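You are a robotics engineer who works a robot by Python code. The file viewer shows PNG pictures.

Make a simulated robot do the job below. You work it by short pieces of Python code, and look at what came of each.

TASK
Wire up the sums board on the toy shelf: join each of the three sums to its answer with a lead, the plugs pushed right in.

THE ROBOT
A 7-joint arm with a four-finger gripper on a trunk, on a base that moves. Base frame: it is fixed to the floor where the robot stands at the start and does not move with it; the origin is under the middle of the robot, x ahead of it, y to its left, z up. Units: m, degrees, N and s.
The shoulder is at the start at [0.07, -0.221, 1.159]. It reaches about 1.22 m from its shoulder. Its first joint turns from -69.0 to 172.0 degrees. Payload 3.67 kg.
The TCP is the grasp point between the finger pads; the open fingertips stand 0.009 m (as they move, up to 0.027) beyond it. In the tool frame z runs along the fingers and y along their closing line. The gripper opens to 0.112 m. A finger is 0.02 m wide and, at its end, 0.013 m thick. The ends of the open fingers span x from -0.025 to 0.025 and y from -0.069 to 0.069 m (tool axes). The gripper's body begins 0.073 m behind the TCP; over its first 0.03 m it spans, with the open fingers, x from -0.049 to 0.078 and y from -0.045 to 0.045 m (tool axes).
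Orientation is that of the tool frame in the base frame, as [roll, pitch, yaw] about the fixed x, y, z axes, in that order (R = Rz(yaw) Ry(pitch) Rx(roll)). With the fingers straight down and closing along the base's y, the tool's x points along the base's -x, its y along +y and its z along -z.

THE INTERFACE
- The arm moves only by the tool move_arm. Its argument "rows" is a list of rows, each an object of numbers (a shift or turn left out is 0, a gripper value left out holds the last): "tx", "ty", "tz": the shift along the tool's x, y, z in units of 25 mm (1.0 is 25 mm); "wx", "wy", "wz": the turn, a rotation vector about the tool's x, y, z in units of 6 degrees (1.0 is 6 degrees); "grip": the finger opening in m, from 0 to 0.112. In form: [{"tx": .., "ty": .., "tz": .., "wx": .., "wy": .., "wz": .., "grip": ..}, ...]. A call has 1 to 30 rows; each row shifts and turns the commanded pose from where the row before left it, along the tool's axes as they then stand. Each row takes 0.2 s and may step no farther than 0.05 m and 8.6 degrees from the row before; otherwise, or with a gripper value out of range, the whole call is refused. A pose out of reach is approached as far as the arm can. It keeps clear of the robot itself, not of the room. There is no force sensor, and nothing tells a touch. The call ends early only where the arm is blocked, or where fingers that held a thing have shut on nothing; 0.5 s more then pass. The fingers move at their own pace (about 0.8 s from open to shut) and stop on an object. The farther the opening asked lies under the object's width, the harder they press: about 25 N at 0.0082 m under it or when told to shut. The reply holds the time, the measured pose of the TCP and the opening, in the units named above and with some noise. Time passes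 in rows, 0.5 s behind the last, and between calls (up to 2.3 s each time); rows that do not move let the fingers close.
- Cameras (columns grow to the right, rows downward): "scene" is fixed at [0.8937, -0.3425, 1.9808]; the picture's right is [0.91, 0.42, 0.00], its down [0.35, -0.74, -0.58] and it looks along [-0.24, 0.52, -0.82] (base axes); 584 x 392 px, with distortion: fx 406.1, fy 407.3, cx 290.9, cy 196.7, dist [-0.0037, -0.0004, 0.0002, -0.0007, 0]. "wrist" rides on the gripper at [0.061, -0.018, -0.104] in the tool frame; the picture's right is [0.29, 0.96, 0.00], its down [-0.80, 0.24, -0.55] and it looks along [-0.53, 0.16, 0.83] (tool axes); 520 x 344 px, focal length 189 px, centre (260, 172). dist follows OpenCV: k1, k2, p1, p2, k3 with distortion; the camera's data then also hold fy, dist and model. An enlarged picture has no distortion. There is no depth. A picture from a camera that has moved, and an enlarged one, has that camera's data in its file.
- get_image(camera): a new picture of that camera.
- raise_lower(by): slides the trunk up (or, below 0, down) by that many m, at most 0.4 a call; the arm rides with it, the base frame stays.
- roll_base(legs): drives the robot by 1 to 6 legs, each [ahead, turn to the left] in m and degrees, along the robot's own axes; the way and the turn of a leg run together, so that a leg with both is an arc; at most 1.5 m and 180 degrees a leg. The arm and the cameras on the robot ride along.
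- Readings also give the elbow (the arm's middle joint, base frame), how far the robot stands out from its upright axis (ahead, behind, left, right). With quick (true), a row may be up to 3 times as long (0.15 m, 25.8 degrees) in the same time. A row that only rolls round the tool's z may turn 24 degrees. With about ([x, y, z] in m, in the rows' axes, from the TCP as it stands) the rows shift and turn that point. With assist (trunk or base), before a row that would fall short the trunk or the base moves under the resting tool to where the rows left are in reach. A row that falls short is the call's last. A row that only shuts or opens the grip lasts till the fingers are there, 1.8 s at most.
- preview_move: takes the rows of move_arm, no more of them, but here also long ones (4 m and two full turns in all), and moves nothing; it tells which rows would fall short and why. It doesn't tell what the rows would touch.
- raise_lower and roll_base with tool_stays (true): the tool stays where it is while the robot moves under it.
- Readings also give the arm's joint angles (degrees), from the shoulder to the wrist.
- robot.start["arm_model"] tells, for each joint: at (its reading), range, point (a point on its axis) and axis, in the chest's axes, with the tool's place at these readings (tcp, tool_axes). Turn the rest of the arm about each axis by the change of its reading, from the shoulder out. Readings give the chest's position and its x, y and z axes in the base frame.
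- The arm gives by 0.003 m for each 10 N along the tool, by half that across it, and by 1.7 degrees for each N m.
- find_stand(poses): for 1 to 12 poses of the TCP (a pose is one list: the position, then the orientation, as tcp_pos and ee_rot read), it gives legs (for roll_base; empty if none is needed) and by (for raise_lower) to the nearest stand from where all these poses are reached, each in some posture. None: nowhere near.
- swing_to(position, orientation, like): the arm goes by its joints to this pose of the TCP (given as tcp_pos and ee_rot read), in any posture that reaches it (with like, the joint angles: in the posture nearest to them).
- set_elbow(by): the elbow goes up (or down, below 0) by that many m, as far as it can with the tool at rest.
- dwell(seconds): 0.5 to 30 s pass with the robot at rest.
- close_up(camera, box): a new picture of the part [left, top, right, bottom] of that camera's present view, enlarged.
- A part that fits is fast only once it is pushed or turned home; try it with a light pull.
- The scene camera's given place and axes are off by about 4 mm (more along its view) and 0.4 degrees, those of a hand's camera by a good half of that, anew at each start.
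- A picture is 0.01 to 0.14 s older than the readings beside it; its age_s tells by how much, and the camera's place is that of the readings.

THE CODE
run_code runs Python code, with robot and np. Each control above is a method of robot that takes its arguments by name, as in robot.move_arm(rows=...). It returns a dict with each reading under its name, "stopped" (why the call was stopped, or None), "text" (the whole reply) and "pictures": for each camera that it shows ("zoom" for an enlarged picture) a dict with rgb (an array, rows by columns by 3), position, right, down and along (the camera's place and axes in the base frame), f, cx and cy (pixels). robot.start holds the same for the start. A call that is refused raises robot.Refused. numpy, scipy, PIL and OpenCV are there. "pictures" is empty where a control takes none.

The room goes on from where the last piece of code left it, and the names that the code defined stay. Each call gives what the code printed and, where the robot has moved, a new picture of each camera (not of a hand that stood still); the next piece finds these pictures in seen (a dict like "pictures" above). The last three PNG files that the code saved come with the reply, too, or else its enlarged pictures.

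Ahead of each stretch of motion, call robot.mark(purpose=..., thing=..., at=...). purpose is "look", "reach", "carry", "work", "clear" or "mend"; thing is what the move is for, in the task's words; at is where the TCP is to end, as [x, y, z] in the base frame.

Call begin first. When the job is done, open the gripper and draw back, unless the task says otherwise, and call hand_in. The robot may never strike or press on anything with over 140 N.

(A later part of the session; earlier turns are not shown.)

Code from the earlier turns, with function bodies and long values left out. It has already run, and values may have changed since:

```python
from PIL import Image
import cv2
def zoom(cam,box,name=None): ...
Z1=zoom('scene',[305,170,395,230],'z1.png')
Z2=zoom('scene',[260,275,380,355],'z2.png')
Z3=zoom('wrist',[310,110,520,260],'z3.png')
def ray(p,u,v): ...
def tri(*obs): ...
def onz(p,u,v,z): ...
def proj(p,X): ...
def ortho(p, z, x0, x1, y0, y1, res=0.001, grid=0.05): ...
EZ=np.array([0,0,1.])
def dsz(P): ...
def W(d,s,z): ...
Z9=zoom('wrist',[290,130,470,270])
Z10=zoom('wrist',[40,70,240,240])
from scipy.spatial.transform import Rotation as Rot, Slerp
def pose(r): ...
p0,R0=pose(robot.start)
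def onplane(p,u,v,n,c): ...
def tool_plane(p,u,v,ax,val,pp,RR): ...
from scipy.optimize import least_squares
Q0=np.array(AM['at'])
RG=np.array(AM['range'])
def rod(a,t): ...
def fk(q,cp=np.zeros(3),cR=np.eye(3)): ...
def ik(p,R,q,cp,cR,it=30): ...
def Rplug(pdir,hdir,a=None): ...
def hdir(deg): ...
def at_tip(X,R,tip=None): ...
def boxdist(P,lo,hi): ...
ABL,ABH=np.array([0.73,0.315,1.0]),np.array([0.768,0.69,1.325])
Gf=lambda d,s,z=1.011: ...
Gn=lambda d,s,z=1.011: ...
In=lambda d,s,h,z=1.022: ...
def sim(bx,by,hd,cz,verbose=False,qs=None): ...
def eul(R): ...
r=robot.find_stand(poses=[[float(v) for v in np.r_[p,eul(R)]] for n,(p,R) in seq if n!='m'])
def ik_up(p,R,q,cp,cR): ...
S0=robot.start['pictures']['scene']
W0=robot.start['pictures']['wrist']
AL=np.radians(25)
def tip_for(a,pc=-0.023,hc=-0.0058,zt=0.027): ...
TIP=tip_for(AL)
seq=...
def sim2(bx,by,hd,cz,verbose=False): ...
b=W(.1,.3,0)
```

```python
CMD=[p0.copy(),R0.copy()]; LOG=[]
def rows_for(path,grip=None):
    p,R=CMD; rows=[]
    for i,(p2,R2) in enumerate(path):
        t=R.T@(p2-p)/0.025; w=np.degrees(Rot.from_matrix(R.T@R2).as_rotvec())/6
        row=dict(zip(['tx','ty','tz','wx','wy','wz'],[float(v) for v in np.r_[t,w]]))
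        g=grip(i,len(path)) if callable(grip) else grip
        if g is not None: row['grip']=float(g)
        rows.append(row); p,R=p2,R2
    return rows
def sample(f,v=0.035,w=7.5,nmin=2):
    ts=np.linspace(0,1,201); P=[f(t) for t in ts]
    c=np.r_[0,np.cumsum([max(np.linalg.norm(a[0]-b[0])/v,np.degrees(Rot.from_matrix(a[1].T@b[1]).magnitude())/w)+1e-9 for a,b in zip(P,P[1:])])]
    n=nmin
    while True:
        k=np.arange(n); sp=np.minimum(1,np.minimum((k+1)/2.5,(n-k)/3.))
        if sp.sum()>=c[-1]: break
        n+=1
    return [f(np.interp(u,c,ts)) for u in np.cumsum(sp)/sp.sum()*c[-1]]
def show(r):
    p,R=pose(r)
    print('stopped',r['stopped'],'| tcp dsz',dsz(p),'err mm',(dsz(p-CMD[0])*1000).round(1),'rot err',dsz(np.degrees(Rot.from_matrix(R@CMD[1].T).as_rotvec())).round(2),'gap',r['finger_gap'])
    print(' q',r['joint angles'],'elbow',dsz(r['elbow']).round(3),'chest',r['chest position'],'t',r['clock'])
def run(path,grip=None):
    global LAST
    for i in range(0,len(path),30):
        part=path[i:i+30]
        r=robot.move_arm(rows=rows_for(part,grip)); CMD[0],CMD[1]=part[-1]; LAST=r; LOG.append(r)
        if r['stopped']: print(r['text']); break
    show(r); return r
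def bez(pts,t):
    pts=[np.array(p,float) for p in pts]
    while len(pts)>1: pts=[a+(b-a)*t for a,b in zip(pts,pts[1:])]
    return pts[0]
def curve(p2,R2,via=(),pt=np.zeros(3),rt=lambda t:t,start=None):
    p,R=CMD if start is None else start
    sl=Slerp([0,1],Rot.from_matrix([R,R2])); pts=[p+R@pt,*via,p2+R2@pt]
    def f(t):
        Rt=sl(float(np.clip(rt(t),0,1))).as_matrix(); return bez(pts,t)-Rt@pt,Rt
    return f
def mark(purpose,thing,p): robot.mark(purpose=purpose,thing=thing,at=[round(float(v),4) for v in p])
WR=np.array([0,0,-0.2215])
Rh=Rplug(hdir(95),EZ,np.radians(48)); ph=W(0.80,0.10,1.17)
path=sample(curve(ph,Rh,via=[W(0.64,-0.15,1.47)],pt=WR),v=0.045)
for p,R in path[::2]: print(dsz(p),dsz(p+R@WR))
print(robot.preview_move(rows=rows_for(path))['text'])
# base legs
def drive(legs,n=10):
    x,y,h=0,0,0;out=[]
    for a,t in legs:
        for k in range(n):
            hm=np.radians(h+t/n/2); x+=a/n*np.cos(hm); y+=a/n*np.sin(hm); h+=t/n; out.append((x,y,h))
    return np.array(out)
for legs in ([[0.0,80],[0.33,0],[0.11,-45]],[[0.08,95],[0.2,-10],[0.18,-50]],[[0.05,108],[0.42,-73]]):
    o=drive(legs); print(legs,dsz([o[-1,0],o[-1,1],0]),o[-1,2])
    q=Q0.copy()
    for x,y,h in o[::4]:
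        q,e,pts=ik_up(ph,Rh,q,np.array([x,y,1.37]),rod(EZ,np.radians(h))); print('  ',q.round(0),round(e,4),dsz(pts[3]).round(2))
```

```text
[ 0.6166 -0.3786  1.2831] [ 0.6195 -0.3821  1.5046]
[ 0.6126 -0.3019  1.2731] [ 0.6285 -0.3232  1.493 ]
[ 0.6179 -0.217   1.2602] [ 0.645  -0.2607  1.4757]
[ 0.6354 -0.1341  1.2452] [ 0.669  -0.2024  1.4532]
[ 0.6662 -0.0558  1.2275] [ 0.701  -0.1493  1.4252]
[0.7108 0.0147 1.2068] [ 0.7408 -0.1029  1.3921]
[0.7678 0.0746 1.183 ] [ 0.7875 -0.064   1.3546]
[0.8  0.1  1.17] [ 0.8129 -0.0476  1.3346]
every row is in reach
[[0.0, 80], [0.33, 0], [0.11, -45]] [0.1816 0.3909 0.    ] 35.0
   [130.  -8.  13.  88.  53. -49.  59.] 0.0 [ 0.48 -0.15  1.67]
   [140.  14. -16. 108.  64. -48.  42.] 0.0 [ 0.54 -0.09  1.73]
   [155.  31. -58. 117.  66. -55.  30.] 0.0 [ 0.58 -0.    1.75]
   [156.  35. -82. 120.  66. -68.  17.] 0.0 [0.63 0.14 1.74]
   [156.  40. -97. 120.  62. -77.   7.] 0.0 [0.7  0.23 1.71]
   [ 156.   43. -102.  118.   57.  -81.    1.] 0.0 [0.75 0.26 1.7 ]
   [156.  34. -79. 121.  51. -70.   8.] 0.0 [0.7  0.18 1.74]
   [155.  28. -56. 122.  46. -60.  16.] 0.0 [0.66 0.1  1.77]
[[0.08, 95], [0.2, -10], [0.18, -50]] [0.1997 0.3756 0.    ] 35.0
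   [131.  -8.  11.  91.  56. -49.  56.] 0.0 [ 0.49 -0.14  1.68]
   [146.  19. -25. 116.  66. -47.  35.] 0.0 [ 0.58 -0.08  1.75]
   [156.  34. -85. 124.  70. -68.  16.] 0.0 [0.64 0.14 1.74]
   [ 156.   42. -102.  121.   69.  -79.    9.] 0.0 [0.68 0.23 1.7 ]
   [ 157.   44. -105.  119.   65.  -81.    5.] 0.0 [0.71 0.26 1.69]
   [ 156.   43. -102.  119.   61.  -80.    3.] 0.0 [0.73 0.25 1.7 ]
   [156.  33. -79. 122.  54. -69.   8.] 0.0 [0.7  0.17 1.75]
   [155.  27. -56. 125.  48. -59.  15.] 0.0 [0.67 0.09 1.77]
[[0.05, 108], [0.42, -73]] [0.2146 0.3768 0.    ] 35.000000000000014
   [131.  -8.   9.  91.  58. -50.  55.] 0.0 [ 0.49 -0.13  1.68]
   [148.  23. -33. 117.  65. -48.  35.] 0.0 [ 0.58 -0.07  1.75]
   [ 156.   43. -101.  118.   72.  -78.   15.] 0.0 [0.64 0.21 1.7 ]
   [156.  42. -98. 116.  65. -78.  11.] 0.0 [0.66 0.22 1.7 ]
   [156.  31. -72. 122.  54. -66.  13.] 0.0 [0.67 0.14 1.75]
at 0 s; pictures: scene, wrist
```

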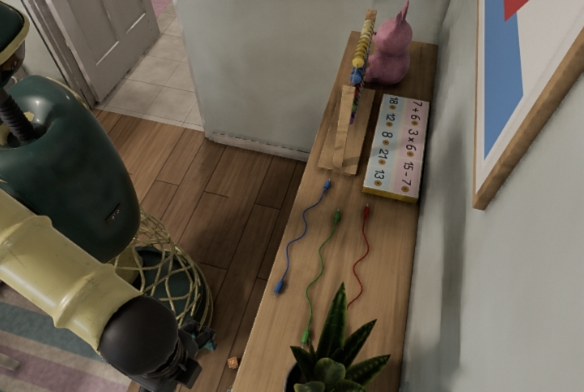

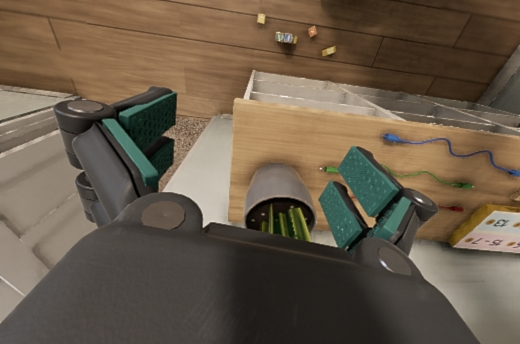

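```python
mark('reach','red lead, first plug',ph)
r=run(path,0.036)
print(r['text']); print(r['pictures'].keys())
```

```text
stopped None | tcp dsz [0.8006 0.1009 1.1716] err mm [0.6 0.9 1.6] rot err [-0.12  0.21  0.35] gap 0.0361
 q [141.5, -12.7, 20.0, 78.3, 44.5, -62.9, 77.0] elbow [ 0.388 -0.162  1.531] chest [-0.0007, -0.0006, 1.1599] t 3.6
clock: 3.6
tcp_pos: [0.7732, 0.231, 1.1716]
ee_rot: [-179.7, -41.9, 104.6]
finger_gap: 0.0361
joint angles: [141.5, -12.7, 20.0, 78.3, 44.5, -62.9, 77.0]
elbow: [0.4096, -0.0958, 1.5309]
joints allow a turn about the tool's z of: [10.0, -310.0]
trunk travel left (down, up): [-0.607, 0.233]
robot x, y, heading: [-0.001, -0.0028, 0.1]
stands out: [0.866, 0.28, 0.3, 0.302]
chest position: [-0.0007, -0.0006, 1.1599]
chest axes: [[1.0, 0.0, -0.0001], [0.0, 1.0, 0.0004], [0.0001, -0.0004, 1.0]]
dict_keys([])
at 4 s; pictures: scene, wrist
```

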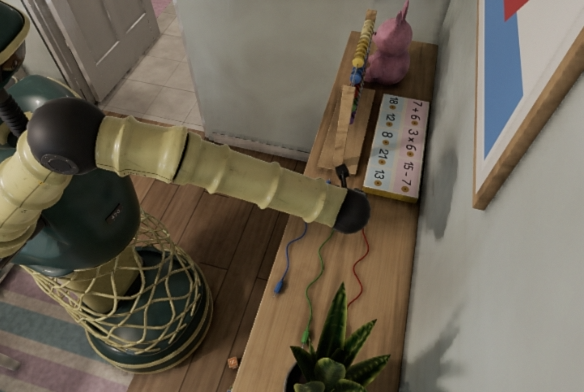

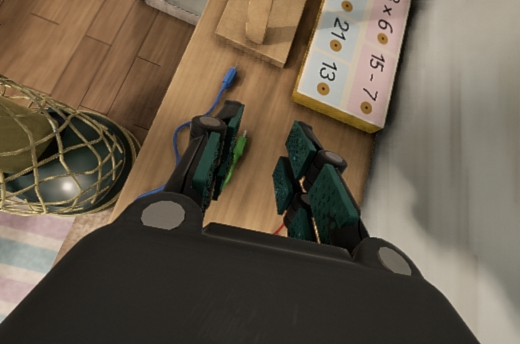

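```python
for a in (8,20,40,60,80,100,-200,-260,-300):
    print(a,robot.preview_move(rows=[{'wz':a/6/10}]*10)['text'])
def shot(cam,box,name=None):
    r=robot.close_up(camera=cam,box=[int(b) for b in box]); p=r['pictures']['zoom']; p['r']={k:v for k,v in r.items() if k!='pictures'}
    if name: Image.fromarray(p['rgb']).save(name)
    return p
H1=shot('wrist',[180,85,360,235],'z1.png'); print(H1['r'])
H2=shot('scene',[300,150,400,240],'z2.png')
H3=shot('wrist',[270,0,450,135],'z3.png')
for H in (H1,H3,seen['wrist']): print({k:v for k,v in H.items() if k not in('rgb','r')})
```

```text
8 every row is in reach
20 every row is in reach
40 every row is in reach
60 every row is in reach
80 every row is in reach
100 every row is in reach
-200 every row is in reach
-260 every row is in reach
-300 every row is in reach
{'stopped': None, 'text': '2.29 times; it has an f, cx and cy of its own', '2.29 times; it has an f, cx and cy of its own': ''}
{'position': array([0.7605, 0.2032, 1.2885]), 'right': array([0.8713, 0.4525, 0.1897]), 'down': array([ 0.4783, -0.8696, -0.1229]), 'along': array([ 0.1094,  0.1978, -0.9741]), 'f': 434.2, 'cx': 237.1, 'cy': 199.5, 'age_s': 0.106}
{'position': array([0.7605, 0.2032, 1.2885]), 'right': array([0.8713, 0.4525, 0.1897]), 'down': array([ 0.4783, -0.8696, -0.1229]), 'along': array([ 0.1094,  0.1978, -0.9741]), 'f': 482.5, 'cx': 5.2, 'cy': 438.3, 'age_s': 0.106}
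{'position': array([0.7605, 0.2032, 1.2885]), 'right': array([0.8713, 0.4525, 0.1897]), 'down': array([ 0.4783, -0.8696, -0.1229]), 'along': array([ 0.1094,  0.1978, -0.9741]), 'f': 189.3, 'cx': 260.0, 'cy': 172.0, 'age_s': 0.106}
at 4 s; pictures: scene, wrist, z1.png, z2.png, z3.png
```

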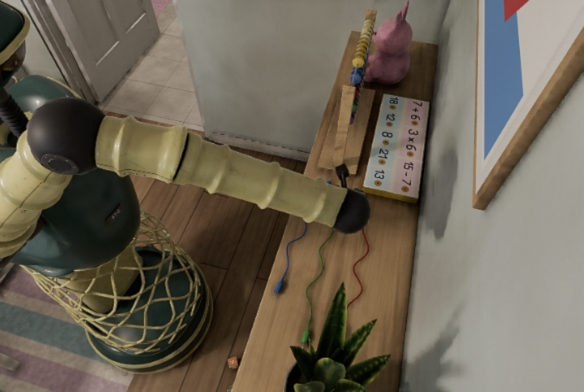

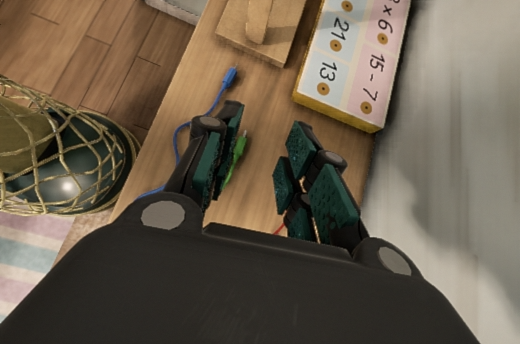

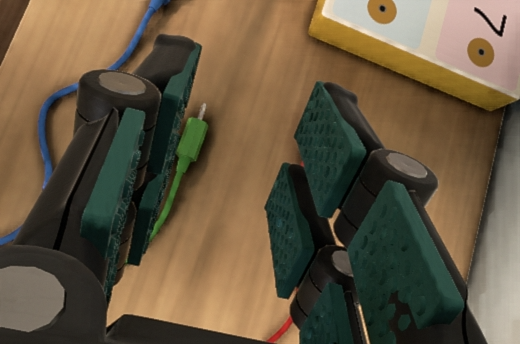

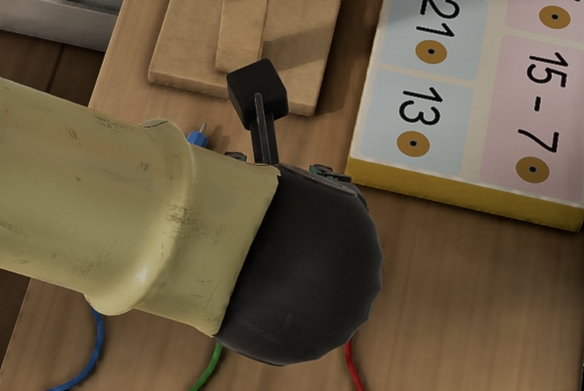

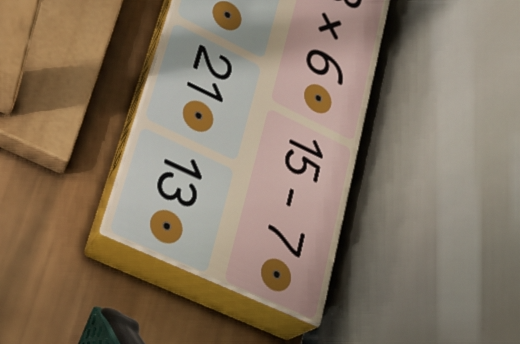

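```python
H1['pose']=H3['pose']=pose(LAST)
p1,R1=pose(LAST)
print('right near pad',[tool_plane(H1,u,v,1,0.018,p1,R1) for u,v in [(317,84),(294,134),(318,213),(351,145)]])
print('right far pad',[tool_plane(H1,u,v,1,0.018,p1,R1) for u,v in [(282,165),(264,206),(277,294),(300,247)]])
print('tips on x=.025',tool_plane(H1,317,84,0,0.025,p1,R1),tool_plane(H1,201,46,0,0.025,p1,R1))
mark('reach','red lead, first plug',ph)
r=robot.raise_lower(by=0.21,tool_stays=True); show(r)
if not r['stopped']:
    r=robot.roll_base(legs=[[0.06,92],[0.22,-5],[0.17,-52]],tool_stays=True); show(r); print(r['text']); LAST=r
```

```text
right near pad [array([0.0239, 0.018 , 0.0335]), array([0.0042, 0.018 , 0.0365]), array([ 0.0058,  0.018 , -0.0134]), array([ 0.0254,  0.018 , -0.0131])]
right far pad [array([-0.0082,  0.018 ,  0.0356]), array([-0.0282,  0.018 ,  0.0373]), array([-0.0247,  0.018 , -0.0129]), array([-0.0064,  0.018 , -0.0128])]
tips on x=.025 [0.025  0.0168 0.0293] [ 0.025  -0.0204  0.032 ]
stopped None | tcp dsz [0.8006 0.1011 1.1683] err mm [ 0.6  1.1 -1.7] rot err [-0.11  0.14  0.38] gap 0.0361
 q [127.5, -13.2, 19.8, 82.0, 46.8, -49.5, 64.4] elbow [ 0.468 -0.169  1.647] chest [0.0002, 0.0002, 1.368] t 7.2
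stopped None | tcp dsz [0.8007 0.1036 1.1708] err mm [0.7 3.6 0.8] rot err [-0.19 -0.09  0.08] gap 0.0361
 q [151.6, 23.1, -49.6, 124.3, 49.2, -60.5, 14.9] elbow [0.661 0.105 1.769] chest [0.1216, 0.4023, 1.3677] t 32.9
clock: 32.9
tcp_pos: [0.7728, 0.2337, 1.1708]
ee_rot: [179.9, -41.8, 104.6]
finger_gap: 0.0361
joint angles: [151.6, 23.1, -49.6, 124.3, 49.2, -60.5, 14.9]
elbow: [0.6348, 0.2117, 1.7692]
trunk travel left (down, up): [-0.816, 0.024]
robot x, y, heading: [0.1227, 0.3985, 35.0]
stands out: [0.48, 0.28, 0.3, 0.71]
chest position: [0.1216, 0.4023, 1.3677]
chest axes: [[0.8206, 0.5714, -0.0003], [-0.5714, 0.8206, 0.0005], [0.0005, -0.0003, 1.0]]
at 33 s; pictures: scene, wrist
```

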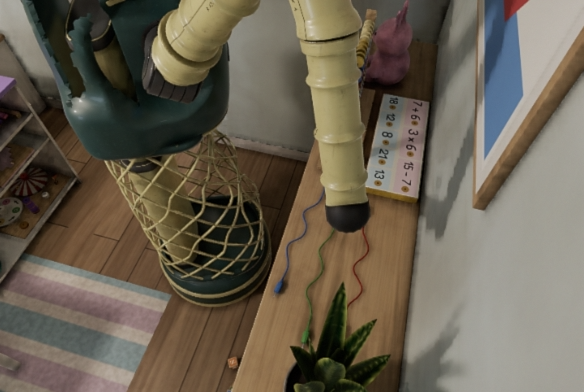

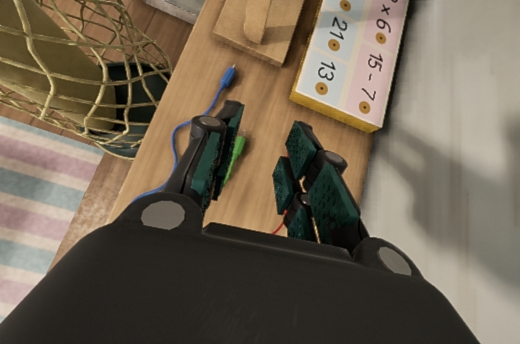

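```python
CMD[0],CMD[1]=pose(LAST)
def full(cam):
    return robot.get_image(camera=cam)['pictures'][cam]
def look(cam,X,k=6,name=None,F=None):
    F=full(cam) if F is None else F; h,w=F['rgb'].shape[:2]; u,v=proj(F,X); bw,bh=w/k,h/k
    l=np.clip(u-bw/2,0,w-bw); t=np.clip(v-bh/2,0,h-bh)
    p=shot(cam,[l,t,l+bw,t+bh],name); p['pose']=pose(LAST); p['cam']=cam; p['id']=LAST['clock']; return p
def ring(p,u,v):
    im=p['rgb'].astype(np.float32); hsv=cv2.cvtColor(p['rgb'],cv2.COLOR_RGB2HSV)
    m=((hsv[...,0]>8)&(hsv[...,0]<28)&(hsv[...,1]>105)).astype(np.uint8)
    cs,_=cv2.findContours(m,cv2.RETR_EXTERNAL,cv2.CHAIN_APPROX_NONE); best=None
    for c in cs:
        if len(c)<25: continue
        e=cv2.fitEllipse(c); A=np.pi*e[1][0]*e[1][1]/4
        if A<60 or abs(cv2.contourArea(c)/A-1)>0.04 or e[1][0]/e[1][1]<0.35: continue
        d=np.hypot(e[0][0]-u,e[0][1]-v)
        if d<max(e[1]) and (best is None or d<best[0]): best=(d,e)
    if best is None: return None
    e=best[1]; yy,xx=np.mgrid[:m.shape[0],:m.shape[1]]; rr=np.hypot(xx-e[0][0],yy-e[0][1])
    g=im[...,0]; ins=rr<0.3*e[1][0]; ref=np.percentile(g[ins],75); w=np.clip(ref*0.8-g,0,None)*ins
    return np.array(e[0]),np.array([(w*xx).sum(),(w*yy).sum()])/max(w.sum(),1e-9),e[1]
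SOCK={'7+6':[0.8527,0.7044,1.033],'3x6':[0.8753,0.5663,1.033],'15-7':[0.898,0.4304,1.033],'18':[0.7645,0.7456,1.033],'12':[0.7778,0.6639,1.033],'8':[0.7915,0.5814,1.033],'21':[0.8051,0.4986,1.033],'13':[0.8193,0.4165,1.033]}
SOCK={k:np.array(v) for k,v in SOCK.items()}
OBS=[]
def add(p,name,u,v,sig=1.0): OBS.append(({k:p[k] for k in p if k!='rgb'},name,float(u),float(v),sig))
def add_sockets(p,names=None):
    for n in (names or SOCK):
        u,v=proj(p,SOCK[n]); h,w=p['rgb'].shape[:2]
        if 0<u<w and 0<v<h:
            g=ring(p,u,v)
            if g: add(p,n,*g[0],0.5); print(p['cam'],n,g[0].round(1),(g[1]-g[0]).round(1),np.round(g[2],1),'pred',np.round([u,v],1))
def scan(cam,k=6,names=None):
    F=full(cam); h,w=F['rgb'].shape[:2]
    for n in (names or SOCK):
        u,v=proj(F,SOCK[n])
        if 3<u<w-3 and 3<v<h-3 and (SOCK[n]-F['position'])@F['along']>0: add_sockets(look(cam,SOCK[n],k,F=F),[n])
scan('scene'); scan('wrist')
H3['cam']=H1['cam']='wrist';H3['id']=H1['id']=3.6; add_sockets(H3)
for Z in (Z3,Z9,Z10): Z['cam']='wrist';Z['id']=0.0;Z['pose']=(p0,R0)
for Z in (Z1,Z2): Z['cam']='scene';Z['id']=0.0
add_sockets(Z3)
p1,R1=pose(LAST)
FA=look('wrist',p1+R1@[0.005,0.018,0.015],3.6); FB=look('wrist',p1+R1@[0.005,-0.018,0.015],3.6)
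def big(p,k=2,g=0.7):
    im=cv2.resize(p['rgb'],None,fx=k,fy=k,interpolation=cv2.INTER_CUBIC); return np.clip((im/255.)**g*255,0,255).astype(np.uint8)
Image.fromarray(big(FA)).save('z1.png');Image.fromarray(big(FB)).save('z2.png')
Image.fromarray(np.vstack([big(Z9),big(Z10)])).save('z3.png')
```

```text
scene 7+6 [292.2 198.5] [ 0.1 -0.7] [26.7 40.1] pred [293. 198.]
scene 3x6 [295.5 198.6] [ 0.1 -0.6] [30.1 42.5] pred [295.3 198.8]
scene 15-7 [294.9 201.7] [ 0.2 -0.7] [33.7 45.2] pred [295.4 199.5]
scene 18 [294.4 198.8] [ 0.2 -0.5] [24.4 37.7] pred [294.3 199.4]
scene 12 [295.8 198.9] [ 0.2 -0.6] [26.4 39.3] pred [295.2 198.4]
scene 8 [295.5 200.2] [ 0.2 -0.7] [28.5 40.2] pred [294.7 199.6]
scene 21 [294.  198.1] [ 0.1 -0.6] [30.9 42.5] pred [292.4 197.7]
scene 13 [293.1 199. ] [ 0.1 -0.8] [33.5 44.2] pred [292.6 198.3]
wrist 3x6 [264.8 158.1] [ 1.3 -1.3] [56.2 74.1] pred [263.2 175.2]
wrist 15-7 [260.1 159.9] [ 1.4 -1. ] [64.9 78.6] pred [261.6 176.8]
wrist 8 [270.6  32.4] [ 1.  -1.8] [57.2 74.9] pred [264.8  45.5]
wrist 21 [268.7 157.3] [ 1.1 -1.3] [62.7 78.1] pred [262.8 173.5]
wrist 13 [266.3 154.4] [ 1.2 -1.3] [69.3 81.5] pred [262.9 173.5]
wrist 3x6 [317.2  98.2] [ 0.6 -0.6] [23.  30.5] pred [317.7 106.1]
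wrist 15-7 [275.6 274.5] [ 0.6 -0.5] [27.2 33.1] pred [277.2 281.4]
wrist 8 [226.6  15.3] [ 0.4 -0.8] [23.3 30.7] pred [226.   21.3]
wrist 21 [197.6 115.7] [ 0.4 -0.5] [25.6 32.2] pred [196.9 122.8]
wrist 13 [165.8 226.2] [ 0.4 -0.6] [28.5 33.6] pred [166.2 234. ]
wrist 15-7 [403. 298.] [0.2 0.4] [ 7.6 19.9] pred [401.1 298.6]
wrist 13 [451.9 256.5] [0.5 0.3] [ 8.1 21.5] pred [449.2 256.9]
at 33 s; pictures: z1.png, z2.png, z3.png
```

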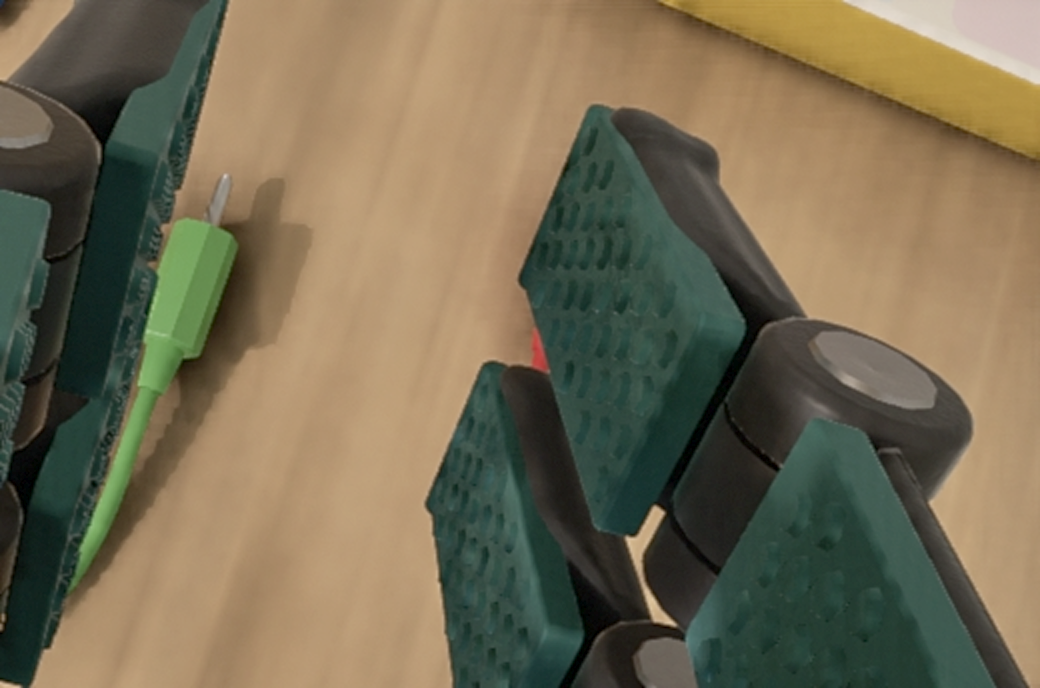

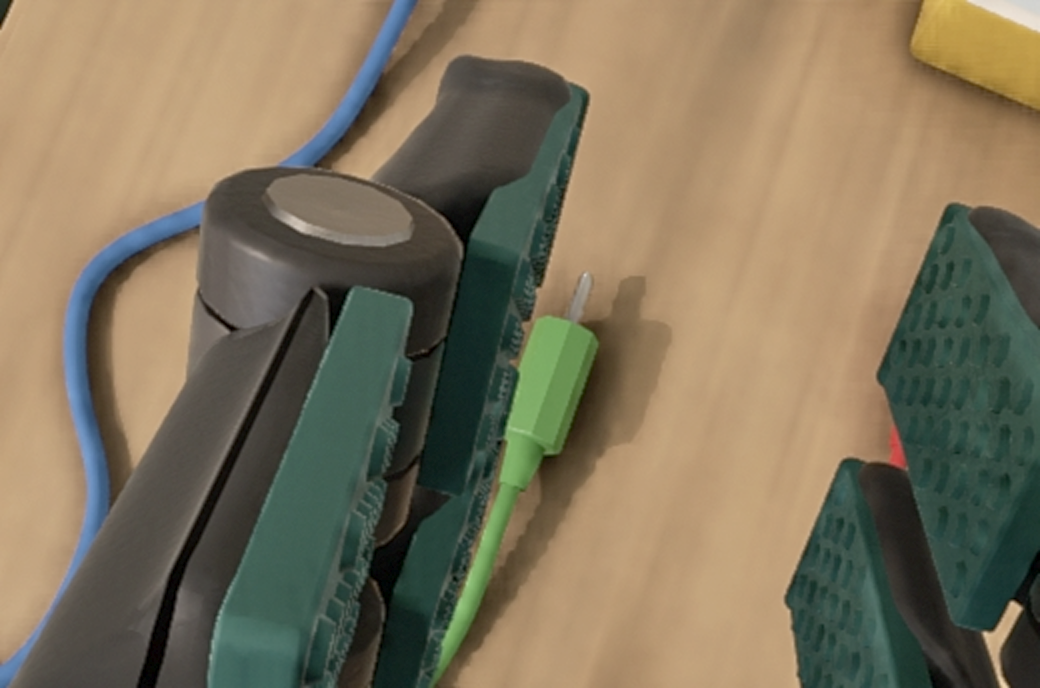

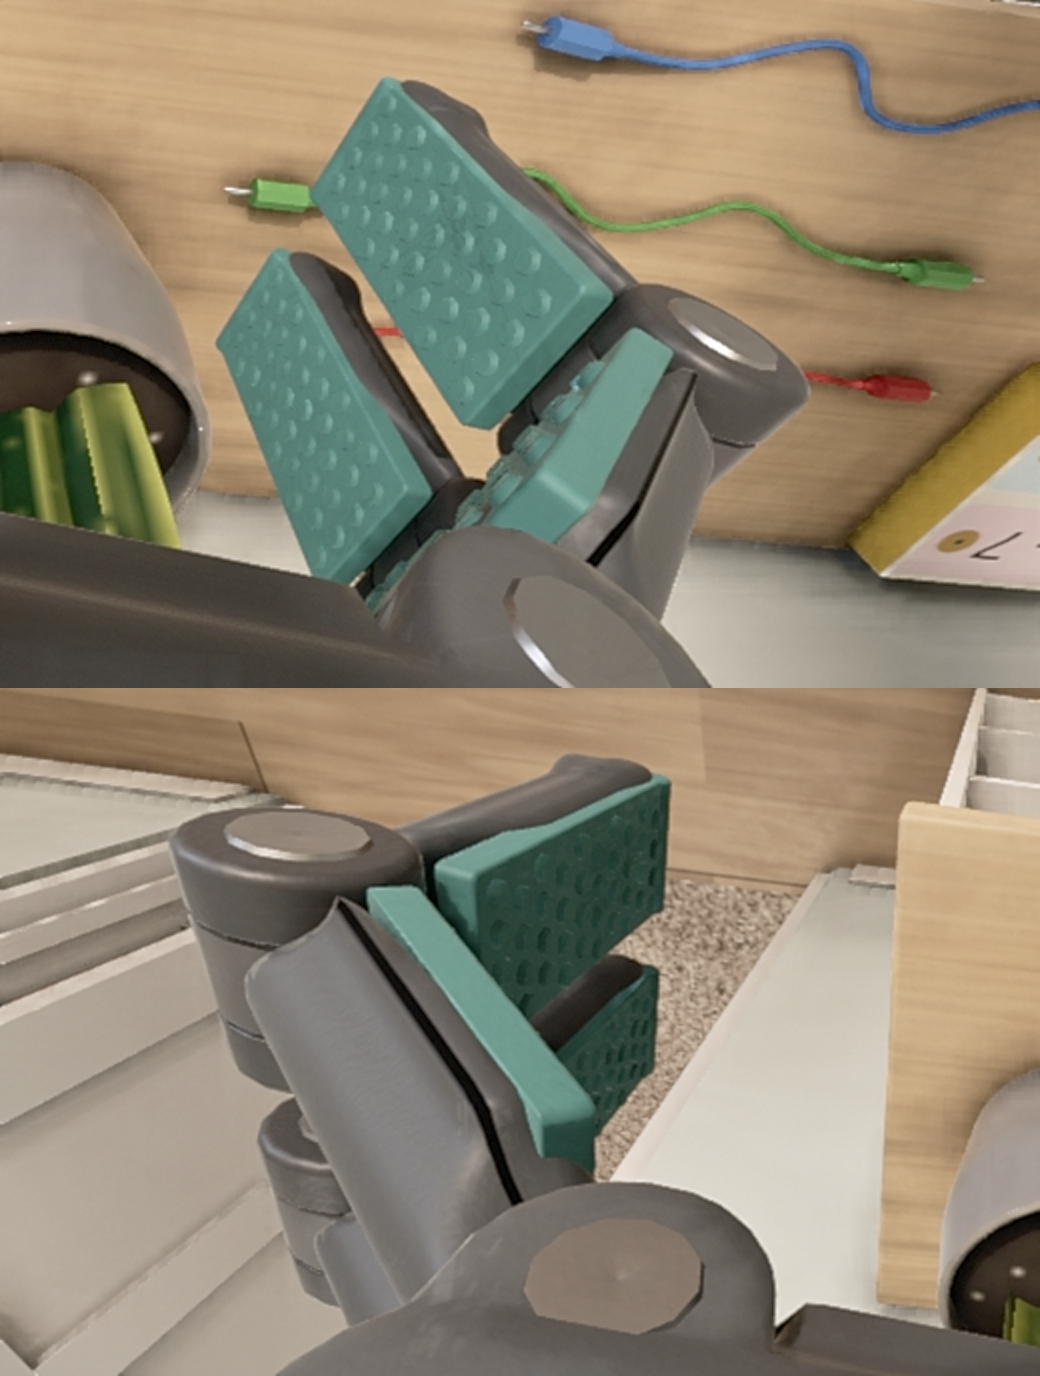

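```python
add(Z1,'gt',219,248,2);add(Z9,'gt',985/2,279/2,1.5);add(FB,'gt',587/2,273/2,2);add(H1,'gt',204,103,1.5)
add(Z1,'rt',407,221,2);add(Z9,'rt',942/2,393/2,1.5)
add(Z2,'bnt',68,107,2);add(Z9,'bnt',521/2,27/2,1.5)
add(Z2,'gnt',207,357,3);add(Z9,'gnt',225/2,189/2,1.5)
PADS=[(Z9,385,79,1,'o',1,0),(Z9,312,190,1,'i',1,0),(Z9,277,251,-1,'i',1,0),(Z9,216,343,-1,'o',1,0),
      (Z10,669,92,1,'o',-1,0),(Z10,664,222,1,'i',-1,0),(Z10,658,282,-1,'i',-1,0),(Z10,655,377,-1,'o',-1,0),
      (FA,590,106,1,'o',1,1),(FA,519,279,1,'i',1,1),(FA,484,364,-1,'i',1,1),(FA,426,506,-1,'o',1,1),(FB,589,92,1,'o',-1,1)]
CAL={'wrist':np.zeros(6),'scene':np.zeros(6)}
def cor(p,cal=None,extra=None):
    c=(cal or CAL)[p['cam']]; q=dict(p)
    B=p['pose'][1] if p['cam']=='wrist' else np.eye(3)
    t=B@c[:3]; w=B@c[3:]
    if extra is not None: t=t+extra[:3]; w=w+extra[3:]
    a=np.linalg.norm(w); D=rod(w/a,a) if a>0 else np.eye(3)
    q['position']=p['position']+t
    for k in ('right','down','along'): q[k]=D@p[k]
    return q
def bundle(verbose=True):
    global LM,VX
    names=sorted({o[1] for o in OBS}); names=[n for n in names if len({(o[0]['cam'],o[0]['id'] if o[0]['cam']=='wrist' else 0) for o in OBS if o[1]==n})>1 or n in SOCK]
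    ids=sorted({o[0]['id'] for o in OBS if o[0]['cam']=='wrist'})
    X0=[SOCK[n] if n in SOCK else tri(*[(o[0],o[2],o[3]) for o in OBS if o[1]==n])[0] for n in names]
    def un(x):
        return {'wrist':x[:6],'scene':x[6:12]},x[12:18],dict(zip(names,x[18:18+3*len(names)].reshape(-1,3))),dict(zip(ids,x[18+3*len(names):].reshape(-1,6)))
    def f(x):
        cal,(xo,xi,dy,z0,z1,zb),L,E=un(x); r=[]
        for p,n,u,v,s in OBS:
            if n in L: r+=list((proj(cor(p,cal,E[p['id']] if p['cam']=='wrist' else None),L[n])-[u,v])/s)
        for p,u,v,sx,k,sy,st in PADS:
            T=np.array([sx*(xo if k=='o' else xi),sy*((0.0561,0.01805)[st]+dy),(z0,z1)[st]])
            r+=list((proj(cor(p,cal),p['pose'][0]+p['pose'][1]@T)-[u/2,v/2])/2.0)
        r+=list(cal['wrist'][:3]/0.002)+list(cal['wrist'][3:]/0.004)+list(cal['scene'][:3]/0.004)+list(cal['scene'][3:]/0.007)
        r+=[(xo-.0247)/.0005,(xi-.0052)/.0005,dy/.0005,(z0-.0088)/.0006,(z1-.026)/.0015]
        r+=[(L[n][2]-zb)/.0001 for n in SOCK]
        for e in E.values(): r+=list(e[:3]/0.0003)+list(e[3:]/0.001)
        return np.array(r)
    x0=np.r_[CAL['wrist'],CAL['scene'],.025,.005,0,.009,.026,1.033,np.ravel(X0),np.zeros(6*len(ids))]
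    s=least_squares(f,x0,x_scale=0.001,loss='soft_l1',f_scale=2); cal,g,LM,VX=un(s.x); CAL.update(cal)
    sd=np.sqrt(np.diag(np.linalg.inv(s.jac.T@s.jac))); sdu=un(sd)
    for n in SOCK: SOCK[n]=LM[n].copy()
    print('rms',np.sqrt(np.mean(s.fun**2)).round(2),'max',abs(s.fun).max().round(1),'wrist',cal['wrist'],'+-',sdu[0]['wrist'],'\nscene',cal['scene'],'geo',g)
    if verbose:
        for n in names: print(n,dsz(LM[n]),'+-',sdu[2][n])
bundle()
```

```text
rms 0.44 max 1.6 wrist [-0.0009 -0.0003  0.0002  0.0031 -0.0009 -0.0038] +- [0.0005 0.0003 0.0009 0.0017 0.0022 0.0016] 
scene [-0.001  -0.0026  0.0012  0.0041 -0.0016  0.0024] geo [0.0247 0.0053 0.     0.0084 0.0284 1.0272]
12 [0.8755 0.5399 1.0272] +- [0.0009 0.0025 0.0017]
13 [0.8763 0.2852 1.0272] +- [0.0005 0.0013 0.0017]
15-7 [0.9567 0.2854 1.0272] +- [0.0007 0.0014 0.0017]
18 [0.8752 0.6248 1.0272] +- [0.0011 0.003  0.0017]
21 [0.8761 0.3701 1.0272] +- [0.0006 0.0017 0.0017]
3x6 [0.9565 0.4269 1.0272] +- [0.0008 0.002  0.0017]
7+6 [0.9562 0.5681 1.0272] +- [0.0011 0.0027 0.0017]
8 [0.8759 0.4549 1.0272] +- [0.0008 0.0021 0.0017]
bnt [ 0.6816 -0.1267  1.0083] +- [0.0011 0.0022 0.0038]
gnt [ 0.7822 -0.2273  1.005 ] +- [0.0016 0.002  0.004 ]
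gt [0.7827 0.1814 1.0057] +- [0.0007 0.0013 0.0024]
rt [0.8609 0.2185 1.0063] +- [0.0009 0.0027 0.0031]
at 33 s; pictures: none, as the robot has not moved
```

```python
Rg=Rplug(hdir(90),EZ); pg,_=at_tip(W(0.861,0.2185,1.006),Rg)
pre=pg+W(0,-0.006,0.03)
mark('reach','red lead, first plug',pg)
r=run(sample(curve(pre,Rg,via=[pre+W(0,-0.01,0.05)])))
A=look('wrist',W(0.861,0.195,1.006),4); Image.fromarray(big(A)).save('z1.png')
scan('wrist')
B=look('scene',W(0.861,0.17,1.03),4); Image.fromarray(big(B)).save('z2.png')
```

```text
stopped None | tcp dsz [0.8604 0.1655 1.0649] err mm [-0.6  1.4  0.6] rot err [ 0.   -0.04  0.06] gap 0.0361
 q [140.3, 44.8, -32.5, 113.7, 56.2, -64.3, 12.8] elbow [ 0.734 -0.029  1.621] chest [0.1216, 0.402, 1.3681] t 35.2
wrist 3x6 [270.6 166.9] [ 1.1 -2. ] [35.1 81.5] pred [262.4 173.7]
wrist 15-7 [272.2 170. ] [ 1.4 -2.7] [ 62.6 111. ] pred [263.1 176.5]
wrist 12 [270.7  68. ] [ 0.7 -2. ] [25.5 71.1] pred [262.8  75.7]
wrist 8 [271.  167.1] [ 0.9 -2.2] [34.1 80.7] pred [264.2 175.6]
wrist 21 [269.4 166.4] [ 1.  -2.4] [46.7 94. ] pred [262.7 175.4]
wrist 13 [268.6 165. ] [ 1.4 -3. ] [ 69.2 113.7] pred [262.4 174.2]
at 35 s; pictures: scene, wrist, z1.png, z2.png
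```

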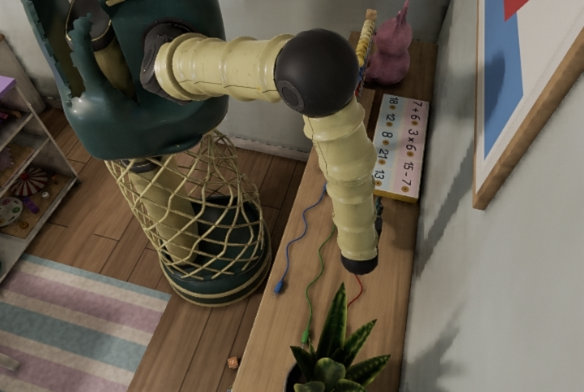

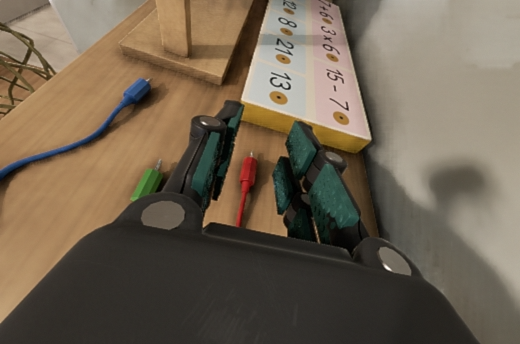

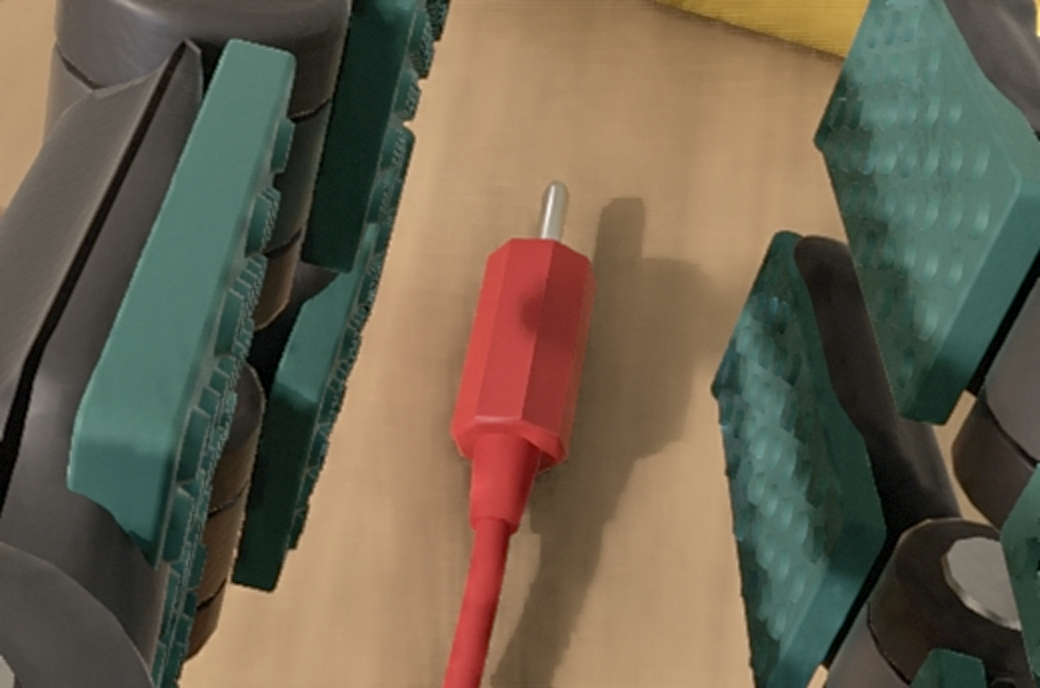

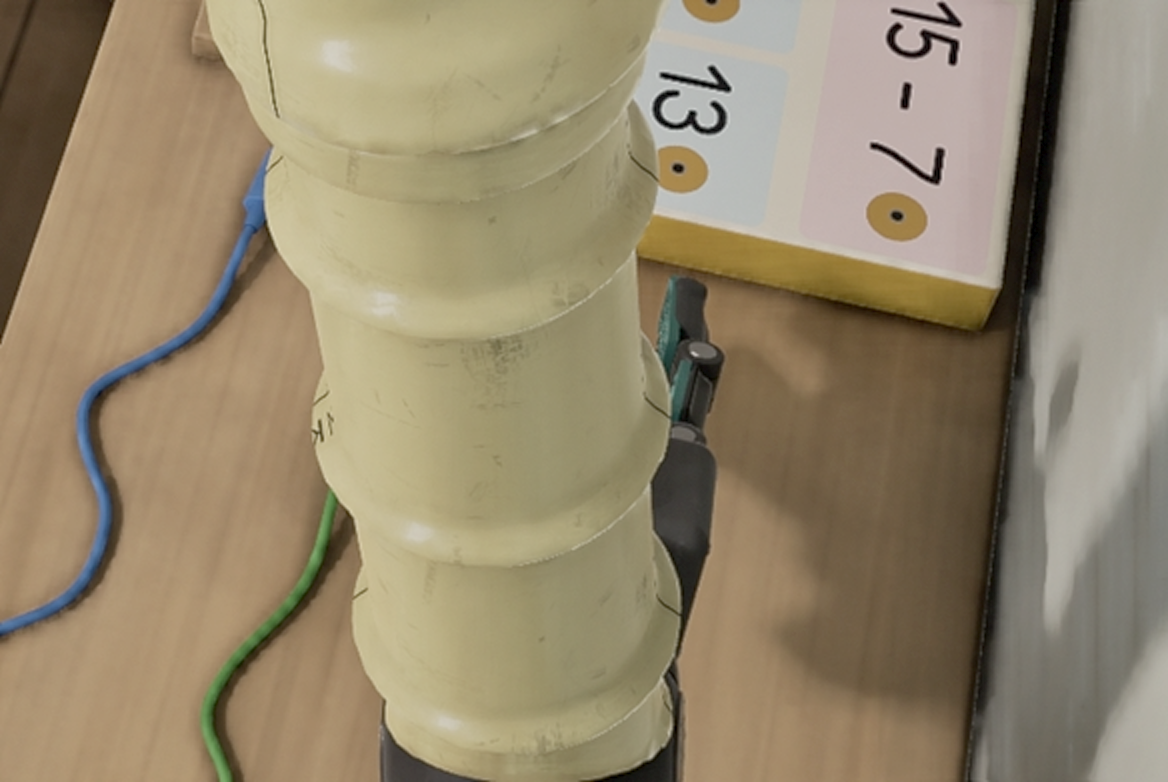

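```python
add(A,'rt',558/2,184/2,1.5)
bundle()
G=look('wrist',W(0.783,0.16,1.006),6); Bl=look('wrist',W(0.737,0.255,1.006),6); Cn=look('wrist',W(0.995,0.263,1.015),6); Cs=look('scene',W(0.995,0.263,1.015),6)
Image.fromarray(np.vstack([np.hstack([G['rgb'],Bl['rgb']]),np.hstack([Cn['rgb'],Cs['rgb'][:344,:520]])])).save('z1.png')
```

```text
rms 0.44 max 1.4 wrist [-0.001  -0.0004 -0.0002  0.002  -0.0003 -0.0035] +- [0.0005 0.0003 0.0008 0.0014 0.0014 0.0013] 
scene [-0.0023 -0.001   0.0001  0.0037 -0.0019  0.0016] geo [0.0247 0.0053 0.0001 0.0081 0.0281 1.0292]
12 [0.8755 0.5375 1.0292] +- [0.0007 0.0017 0.0009]
13 [0.8759 0.2839 1.0292] +- [0.0004 0.0009 0.0009]
15-7 [0.956  0.2841 1.0292] +- [0.0005 0.0009 0.0009]
18 [0.8752 0.6221 1.0292] +- [0.0009 0.0021 0.0009]
21 [0.8758 0.3684 1.0292] +- [0.0005 0.0011 0.0009]
3x6 [0.956  0.425  1.0292] +- [0.0006 0.0013 0.0009]
7+6 [0.9558 0.5656 1.0292] +- [0.0008 0.0018 0.0009]
8 [0.8757 0.4529 1.0292] +- [0.0006 0.0014 0.0009]
bnt [ 0.6816 -0.1261  1.009 ] +- [0.001  0.0022 0.0037]
gnt [ 0.7819 -0.2268  1.006 ] +- [0.0015 0.002  0.0038]
gt [0.7827 0.1809 1.0073] +- [0.0006 0.0013 0.0021]
rt [0.8607 0.218  1.008 ] +- [0.0005 0.0024 0.0028]
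at 35 s; pictures: z1.png
```

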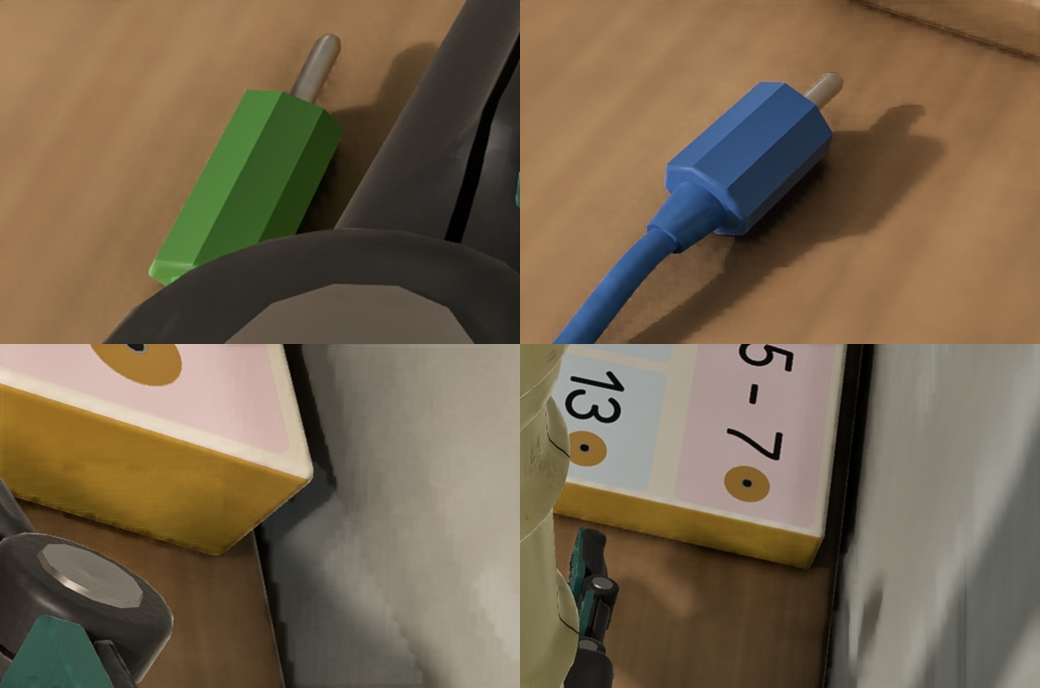

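```python
OBS=[o for o in OBS if o[1] not in('gt','rt')]
add(G,'gt',328,46,1.5);add(FB,'gt',586/2,279/2,1.5);add(H1,'gt',203.5,105.5,1);add(Z1,'gt',218.5,251,1.5);add(Z9,'gt',981/2,279/2,1)
add(A,'rt',556/2,193/2,1.5);add(Z1,'rt',406.5,224,1.5);add(Z9,'rt',938/2,393/2,1)
add(Bl,'bt',832-520,82,1.5);add(Z1,'bt',161,59,1.5)
add(Cn,'cb',219,556-344,2);add(Cs,'cb',811-520,569-344,1.5)
bundle()
def plugpts(O,p,h,w,L,Lp,keys):
    rt=np.cross(p,h); out=[]
    for k in keys:
        if k=='tip': out.append(O+p*(Lp-0.002))
        else:
            a=np.radians(22.5+45*k[1]); out.append(O-p*(L if k[0]=='r' else 0)+w/2/np.cos(np.pi/8)*(np.cos(a)*h+np.sin(a)*rt))
    return np.array(out)
def fit_dims(pic,pts,tipname):
    keys=list(pts); uv=np.array([pts[k] for k in keys],float); c=cor(pic,extra=VX[pic['id']])
    def f(x):
        P=plugpts(x[:3],hdir(x[3]),EZ,*x[4:7],keys)
        return np.r_[(proj(c,P)-uv).ravel(),(x[2]-ZAX)/1e-5]
    s=least_squares(f,np.r_[LM[tipname],90,.015,.028,.014],x_scale=[1e-3]*3+[1]+[1e-3]*3)
    print(tipname,dsz(s.x[:3]),s.x[3:],abs(s.fun).max().round(1))
ZAX=(LM['gt'][2]+LM['bt'][2])/2
fit_dims(G,{'tip':(328,46),('f',-1):(247,90),('f',0):(282,91),('f',1):(326,111),('f',2):(344,130),('r',-1):(157,258),('r',0):(197,260)},'gt')
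fit_dims(Bl,{'tip':(312,82),('f',-1):(241,83),('f',0):(264,83),('f',1):(297,107),('f',2):(312,135),('r',-1):(147,166),('r',0):(173,167),('r',1):(207,189),('r',2):(228,217)},'bt')
RP={'tip':(556,193),('f',-2):(489,254),('f',-1):(511,238),('f',0):(555,240),('f',1):(589,260),('r',-2):(452,431),('r',-1):(477,418),('r',0):(524,419),('r',1):(559,437)}
RP={k:np.array(v)/2 for k,v in RP.items()}
fit_dims(A,RP,'rt')
```

```text
rms 0.45 max 1.5 wrist [-0.0009 -0.0004 -0.0003  0.0022 -0.0006 -0.0036] +- [0.0005 0.0003 0.0007 0.0014 0.0014 0.0013] 
scene [-0.002  -0.0009 -0.0002  0.0039 -0.0021  0.0021] geo [0.0247 0.0053 0.0001 0.0081 0.0282 1.0291]
12 [0.8754 0.5377 1.0291] +- [0.0007 0.0017 0.0009]
13 [0.8759 0.284  1.0291] +- [0.0004 0.0009 0.0009]
15-7 [0.9561 0.2843 1.0291] +- [0.0005 0.0009 0.0009]
18 [0.8751 0.6223 1.0291] +- [0.0009 0.002  0.0009]
21 [0.8758 0.3685 1.0291] +- [0.0005 0.0011 0.0009]
3x6 [0.956  0.4252 1.0291] +- [0.0006 0.0013 0.0009]
7+6 [0.9557 0.5658 1.0291] +- [0.0008 0.0018 0.0009]
8 [0.8756 0.4531 1.0291] +- [0.0006 0.0014 0.0009]
bnt [ 0.6818 -0.1257  1.0083] +- [0.001  0.0021 0.0036]
bt [0.7346 0.279  1.0058] +- [0.0011 0.0016 0.0016]
cb [0.9971 0.2652 0.9984] +- [0.0009 0.0015 0.0015]
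gnt [ 0.7822 -0.2266  1.0054] +- [0.0015 0.002  0.0038]
gt [0.7831 0.18   1.006 ] +- [0.0005 0.0008 0.0012]
rt [0.8608 0.2168 1.0074] +- [0.0005 0.0017 0.002 ]
gt [0.7817 0.1683 1.0059] [88.6045  0.0131  0.0253  0.0142] 11.0
bt [0.7315 0.2678 1.0059] [82.0509  0.0124  0.0254  0.0143] 10.5
rt [0.8595 0.2057 1.0059] [90.3062  0.0122  0.0255  0.0143] 5.7
at 35 s; pictures: none, as the robot has not moved
```

```python
def plugpts(O,p,h,w,L,Lp,keys,N=8):
    rt=np.cross(p,h); out=[]
    for k in keys:
        if k=='tip': out.append(O+p*(Lp-0.002))
        else:
            a=2*np.pi/N*(0.5+k[1]); out.append(O-p*(L if k[0]=='r' else 0)+w/2/np.cos(np.pi/N)*(np.cos(a)*h+np.sin(a)*rt))
    return np.array(out)
def axes(yaw,pitch,roll):
    p=hdir(yaw)*np.cos(np.radians(pitch))+EZ*np.sin(np.radians(pitch)); h=EZ-p*(p@EZ); h/=np.linalg.norm(h); return p,rod(p,np.radians(roll))@h
def fit_dims(pic,pts,tipname,N):
    keys=list(pts); uv=np.array([pts[k] for k in keys],float); c=cor(pic,extra=VX[pic['id']])
    def f(x):
        P=plugpts(x[:3],*axes(x[3],x[7],x[8]),*x[4:7],keys,N)
        return np.r_[(proj(c,P)-uv).ravel(),(x[2]-ZAX)/1e-5,x[7]/5]
    s=least_squares(f,np.r_[LM[tipname],90,.015,.028,.014,0,0],x_scale=[1e-3]*3+[1]+[1e-3]*3+[1,1])
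    print(N,tipname,dsz(s.x[:3]),s.x[3:],abs(s.fun).max().round(1))
for N in (6,8):
    fit_dims(G,{'tip':(328,46),('f',-1):(247,90),('f',0):(282,91),('f',1):(326,111),('f',2):(344,130),('r',-1):(157,258),('r',0):(197,260)},'gt',N)
    fit_dims(Bl,{'tip':(312,82),('f',-1):(241,83),('f',0):(264,83),('f',1):(297,107),('f',2):(312,135),('r',-1):(147,166),('r',0):(173,167),('r',1):(207,189),('r',2):(228,217)},'bt',N)
    fit_dims(A,RP,'rt',N)
A6=look('wrist',W(0.861,0.195,1.006),6)
Image.fromarray(np.vstack([big(A6),big(Bl)])).save('z1.png')
```

```text
6 gt [0.7831 0.1689 1.0059] [ 88.4182   0.0112   0.0245   0.0127   4.9351 -33.2042] 3.8
6 bt [0.7329 0.2688 1.0059] [ 77.606    0.0109   0.0238   0.0116   5.6218 -35.2359] 3.8
6 rt [0.8605 0.2074 1.0059] [ 91.2501   0.0109   0.0242   0.0118   7.8876 -20.696 ] 2.3
8 gt [0.7831 0.1678 1.0059] [ 90.4352   0.0131   0.0249   0.0144  -0.8998 -20.2657] 1.6
8 bt [0.7333 0.2667 1.0059] [ 82.5822   0.0129   0.0253   0.0142   0.0548 -21.7426] 1.5
8 rt [0.8609 0.2059 1.0059] [ 90.5721   0.0129   0.0252   0.0141   1.4009 -21.4269] 0.8
at 35 s; pictures: z1.png
```

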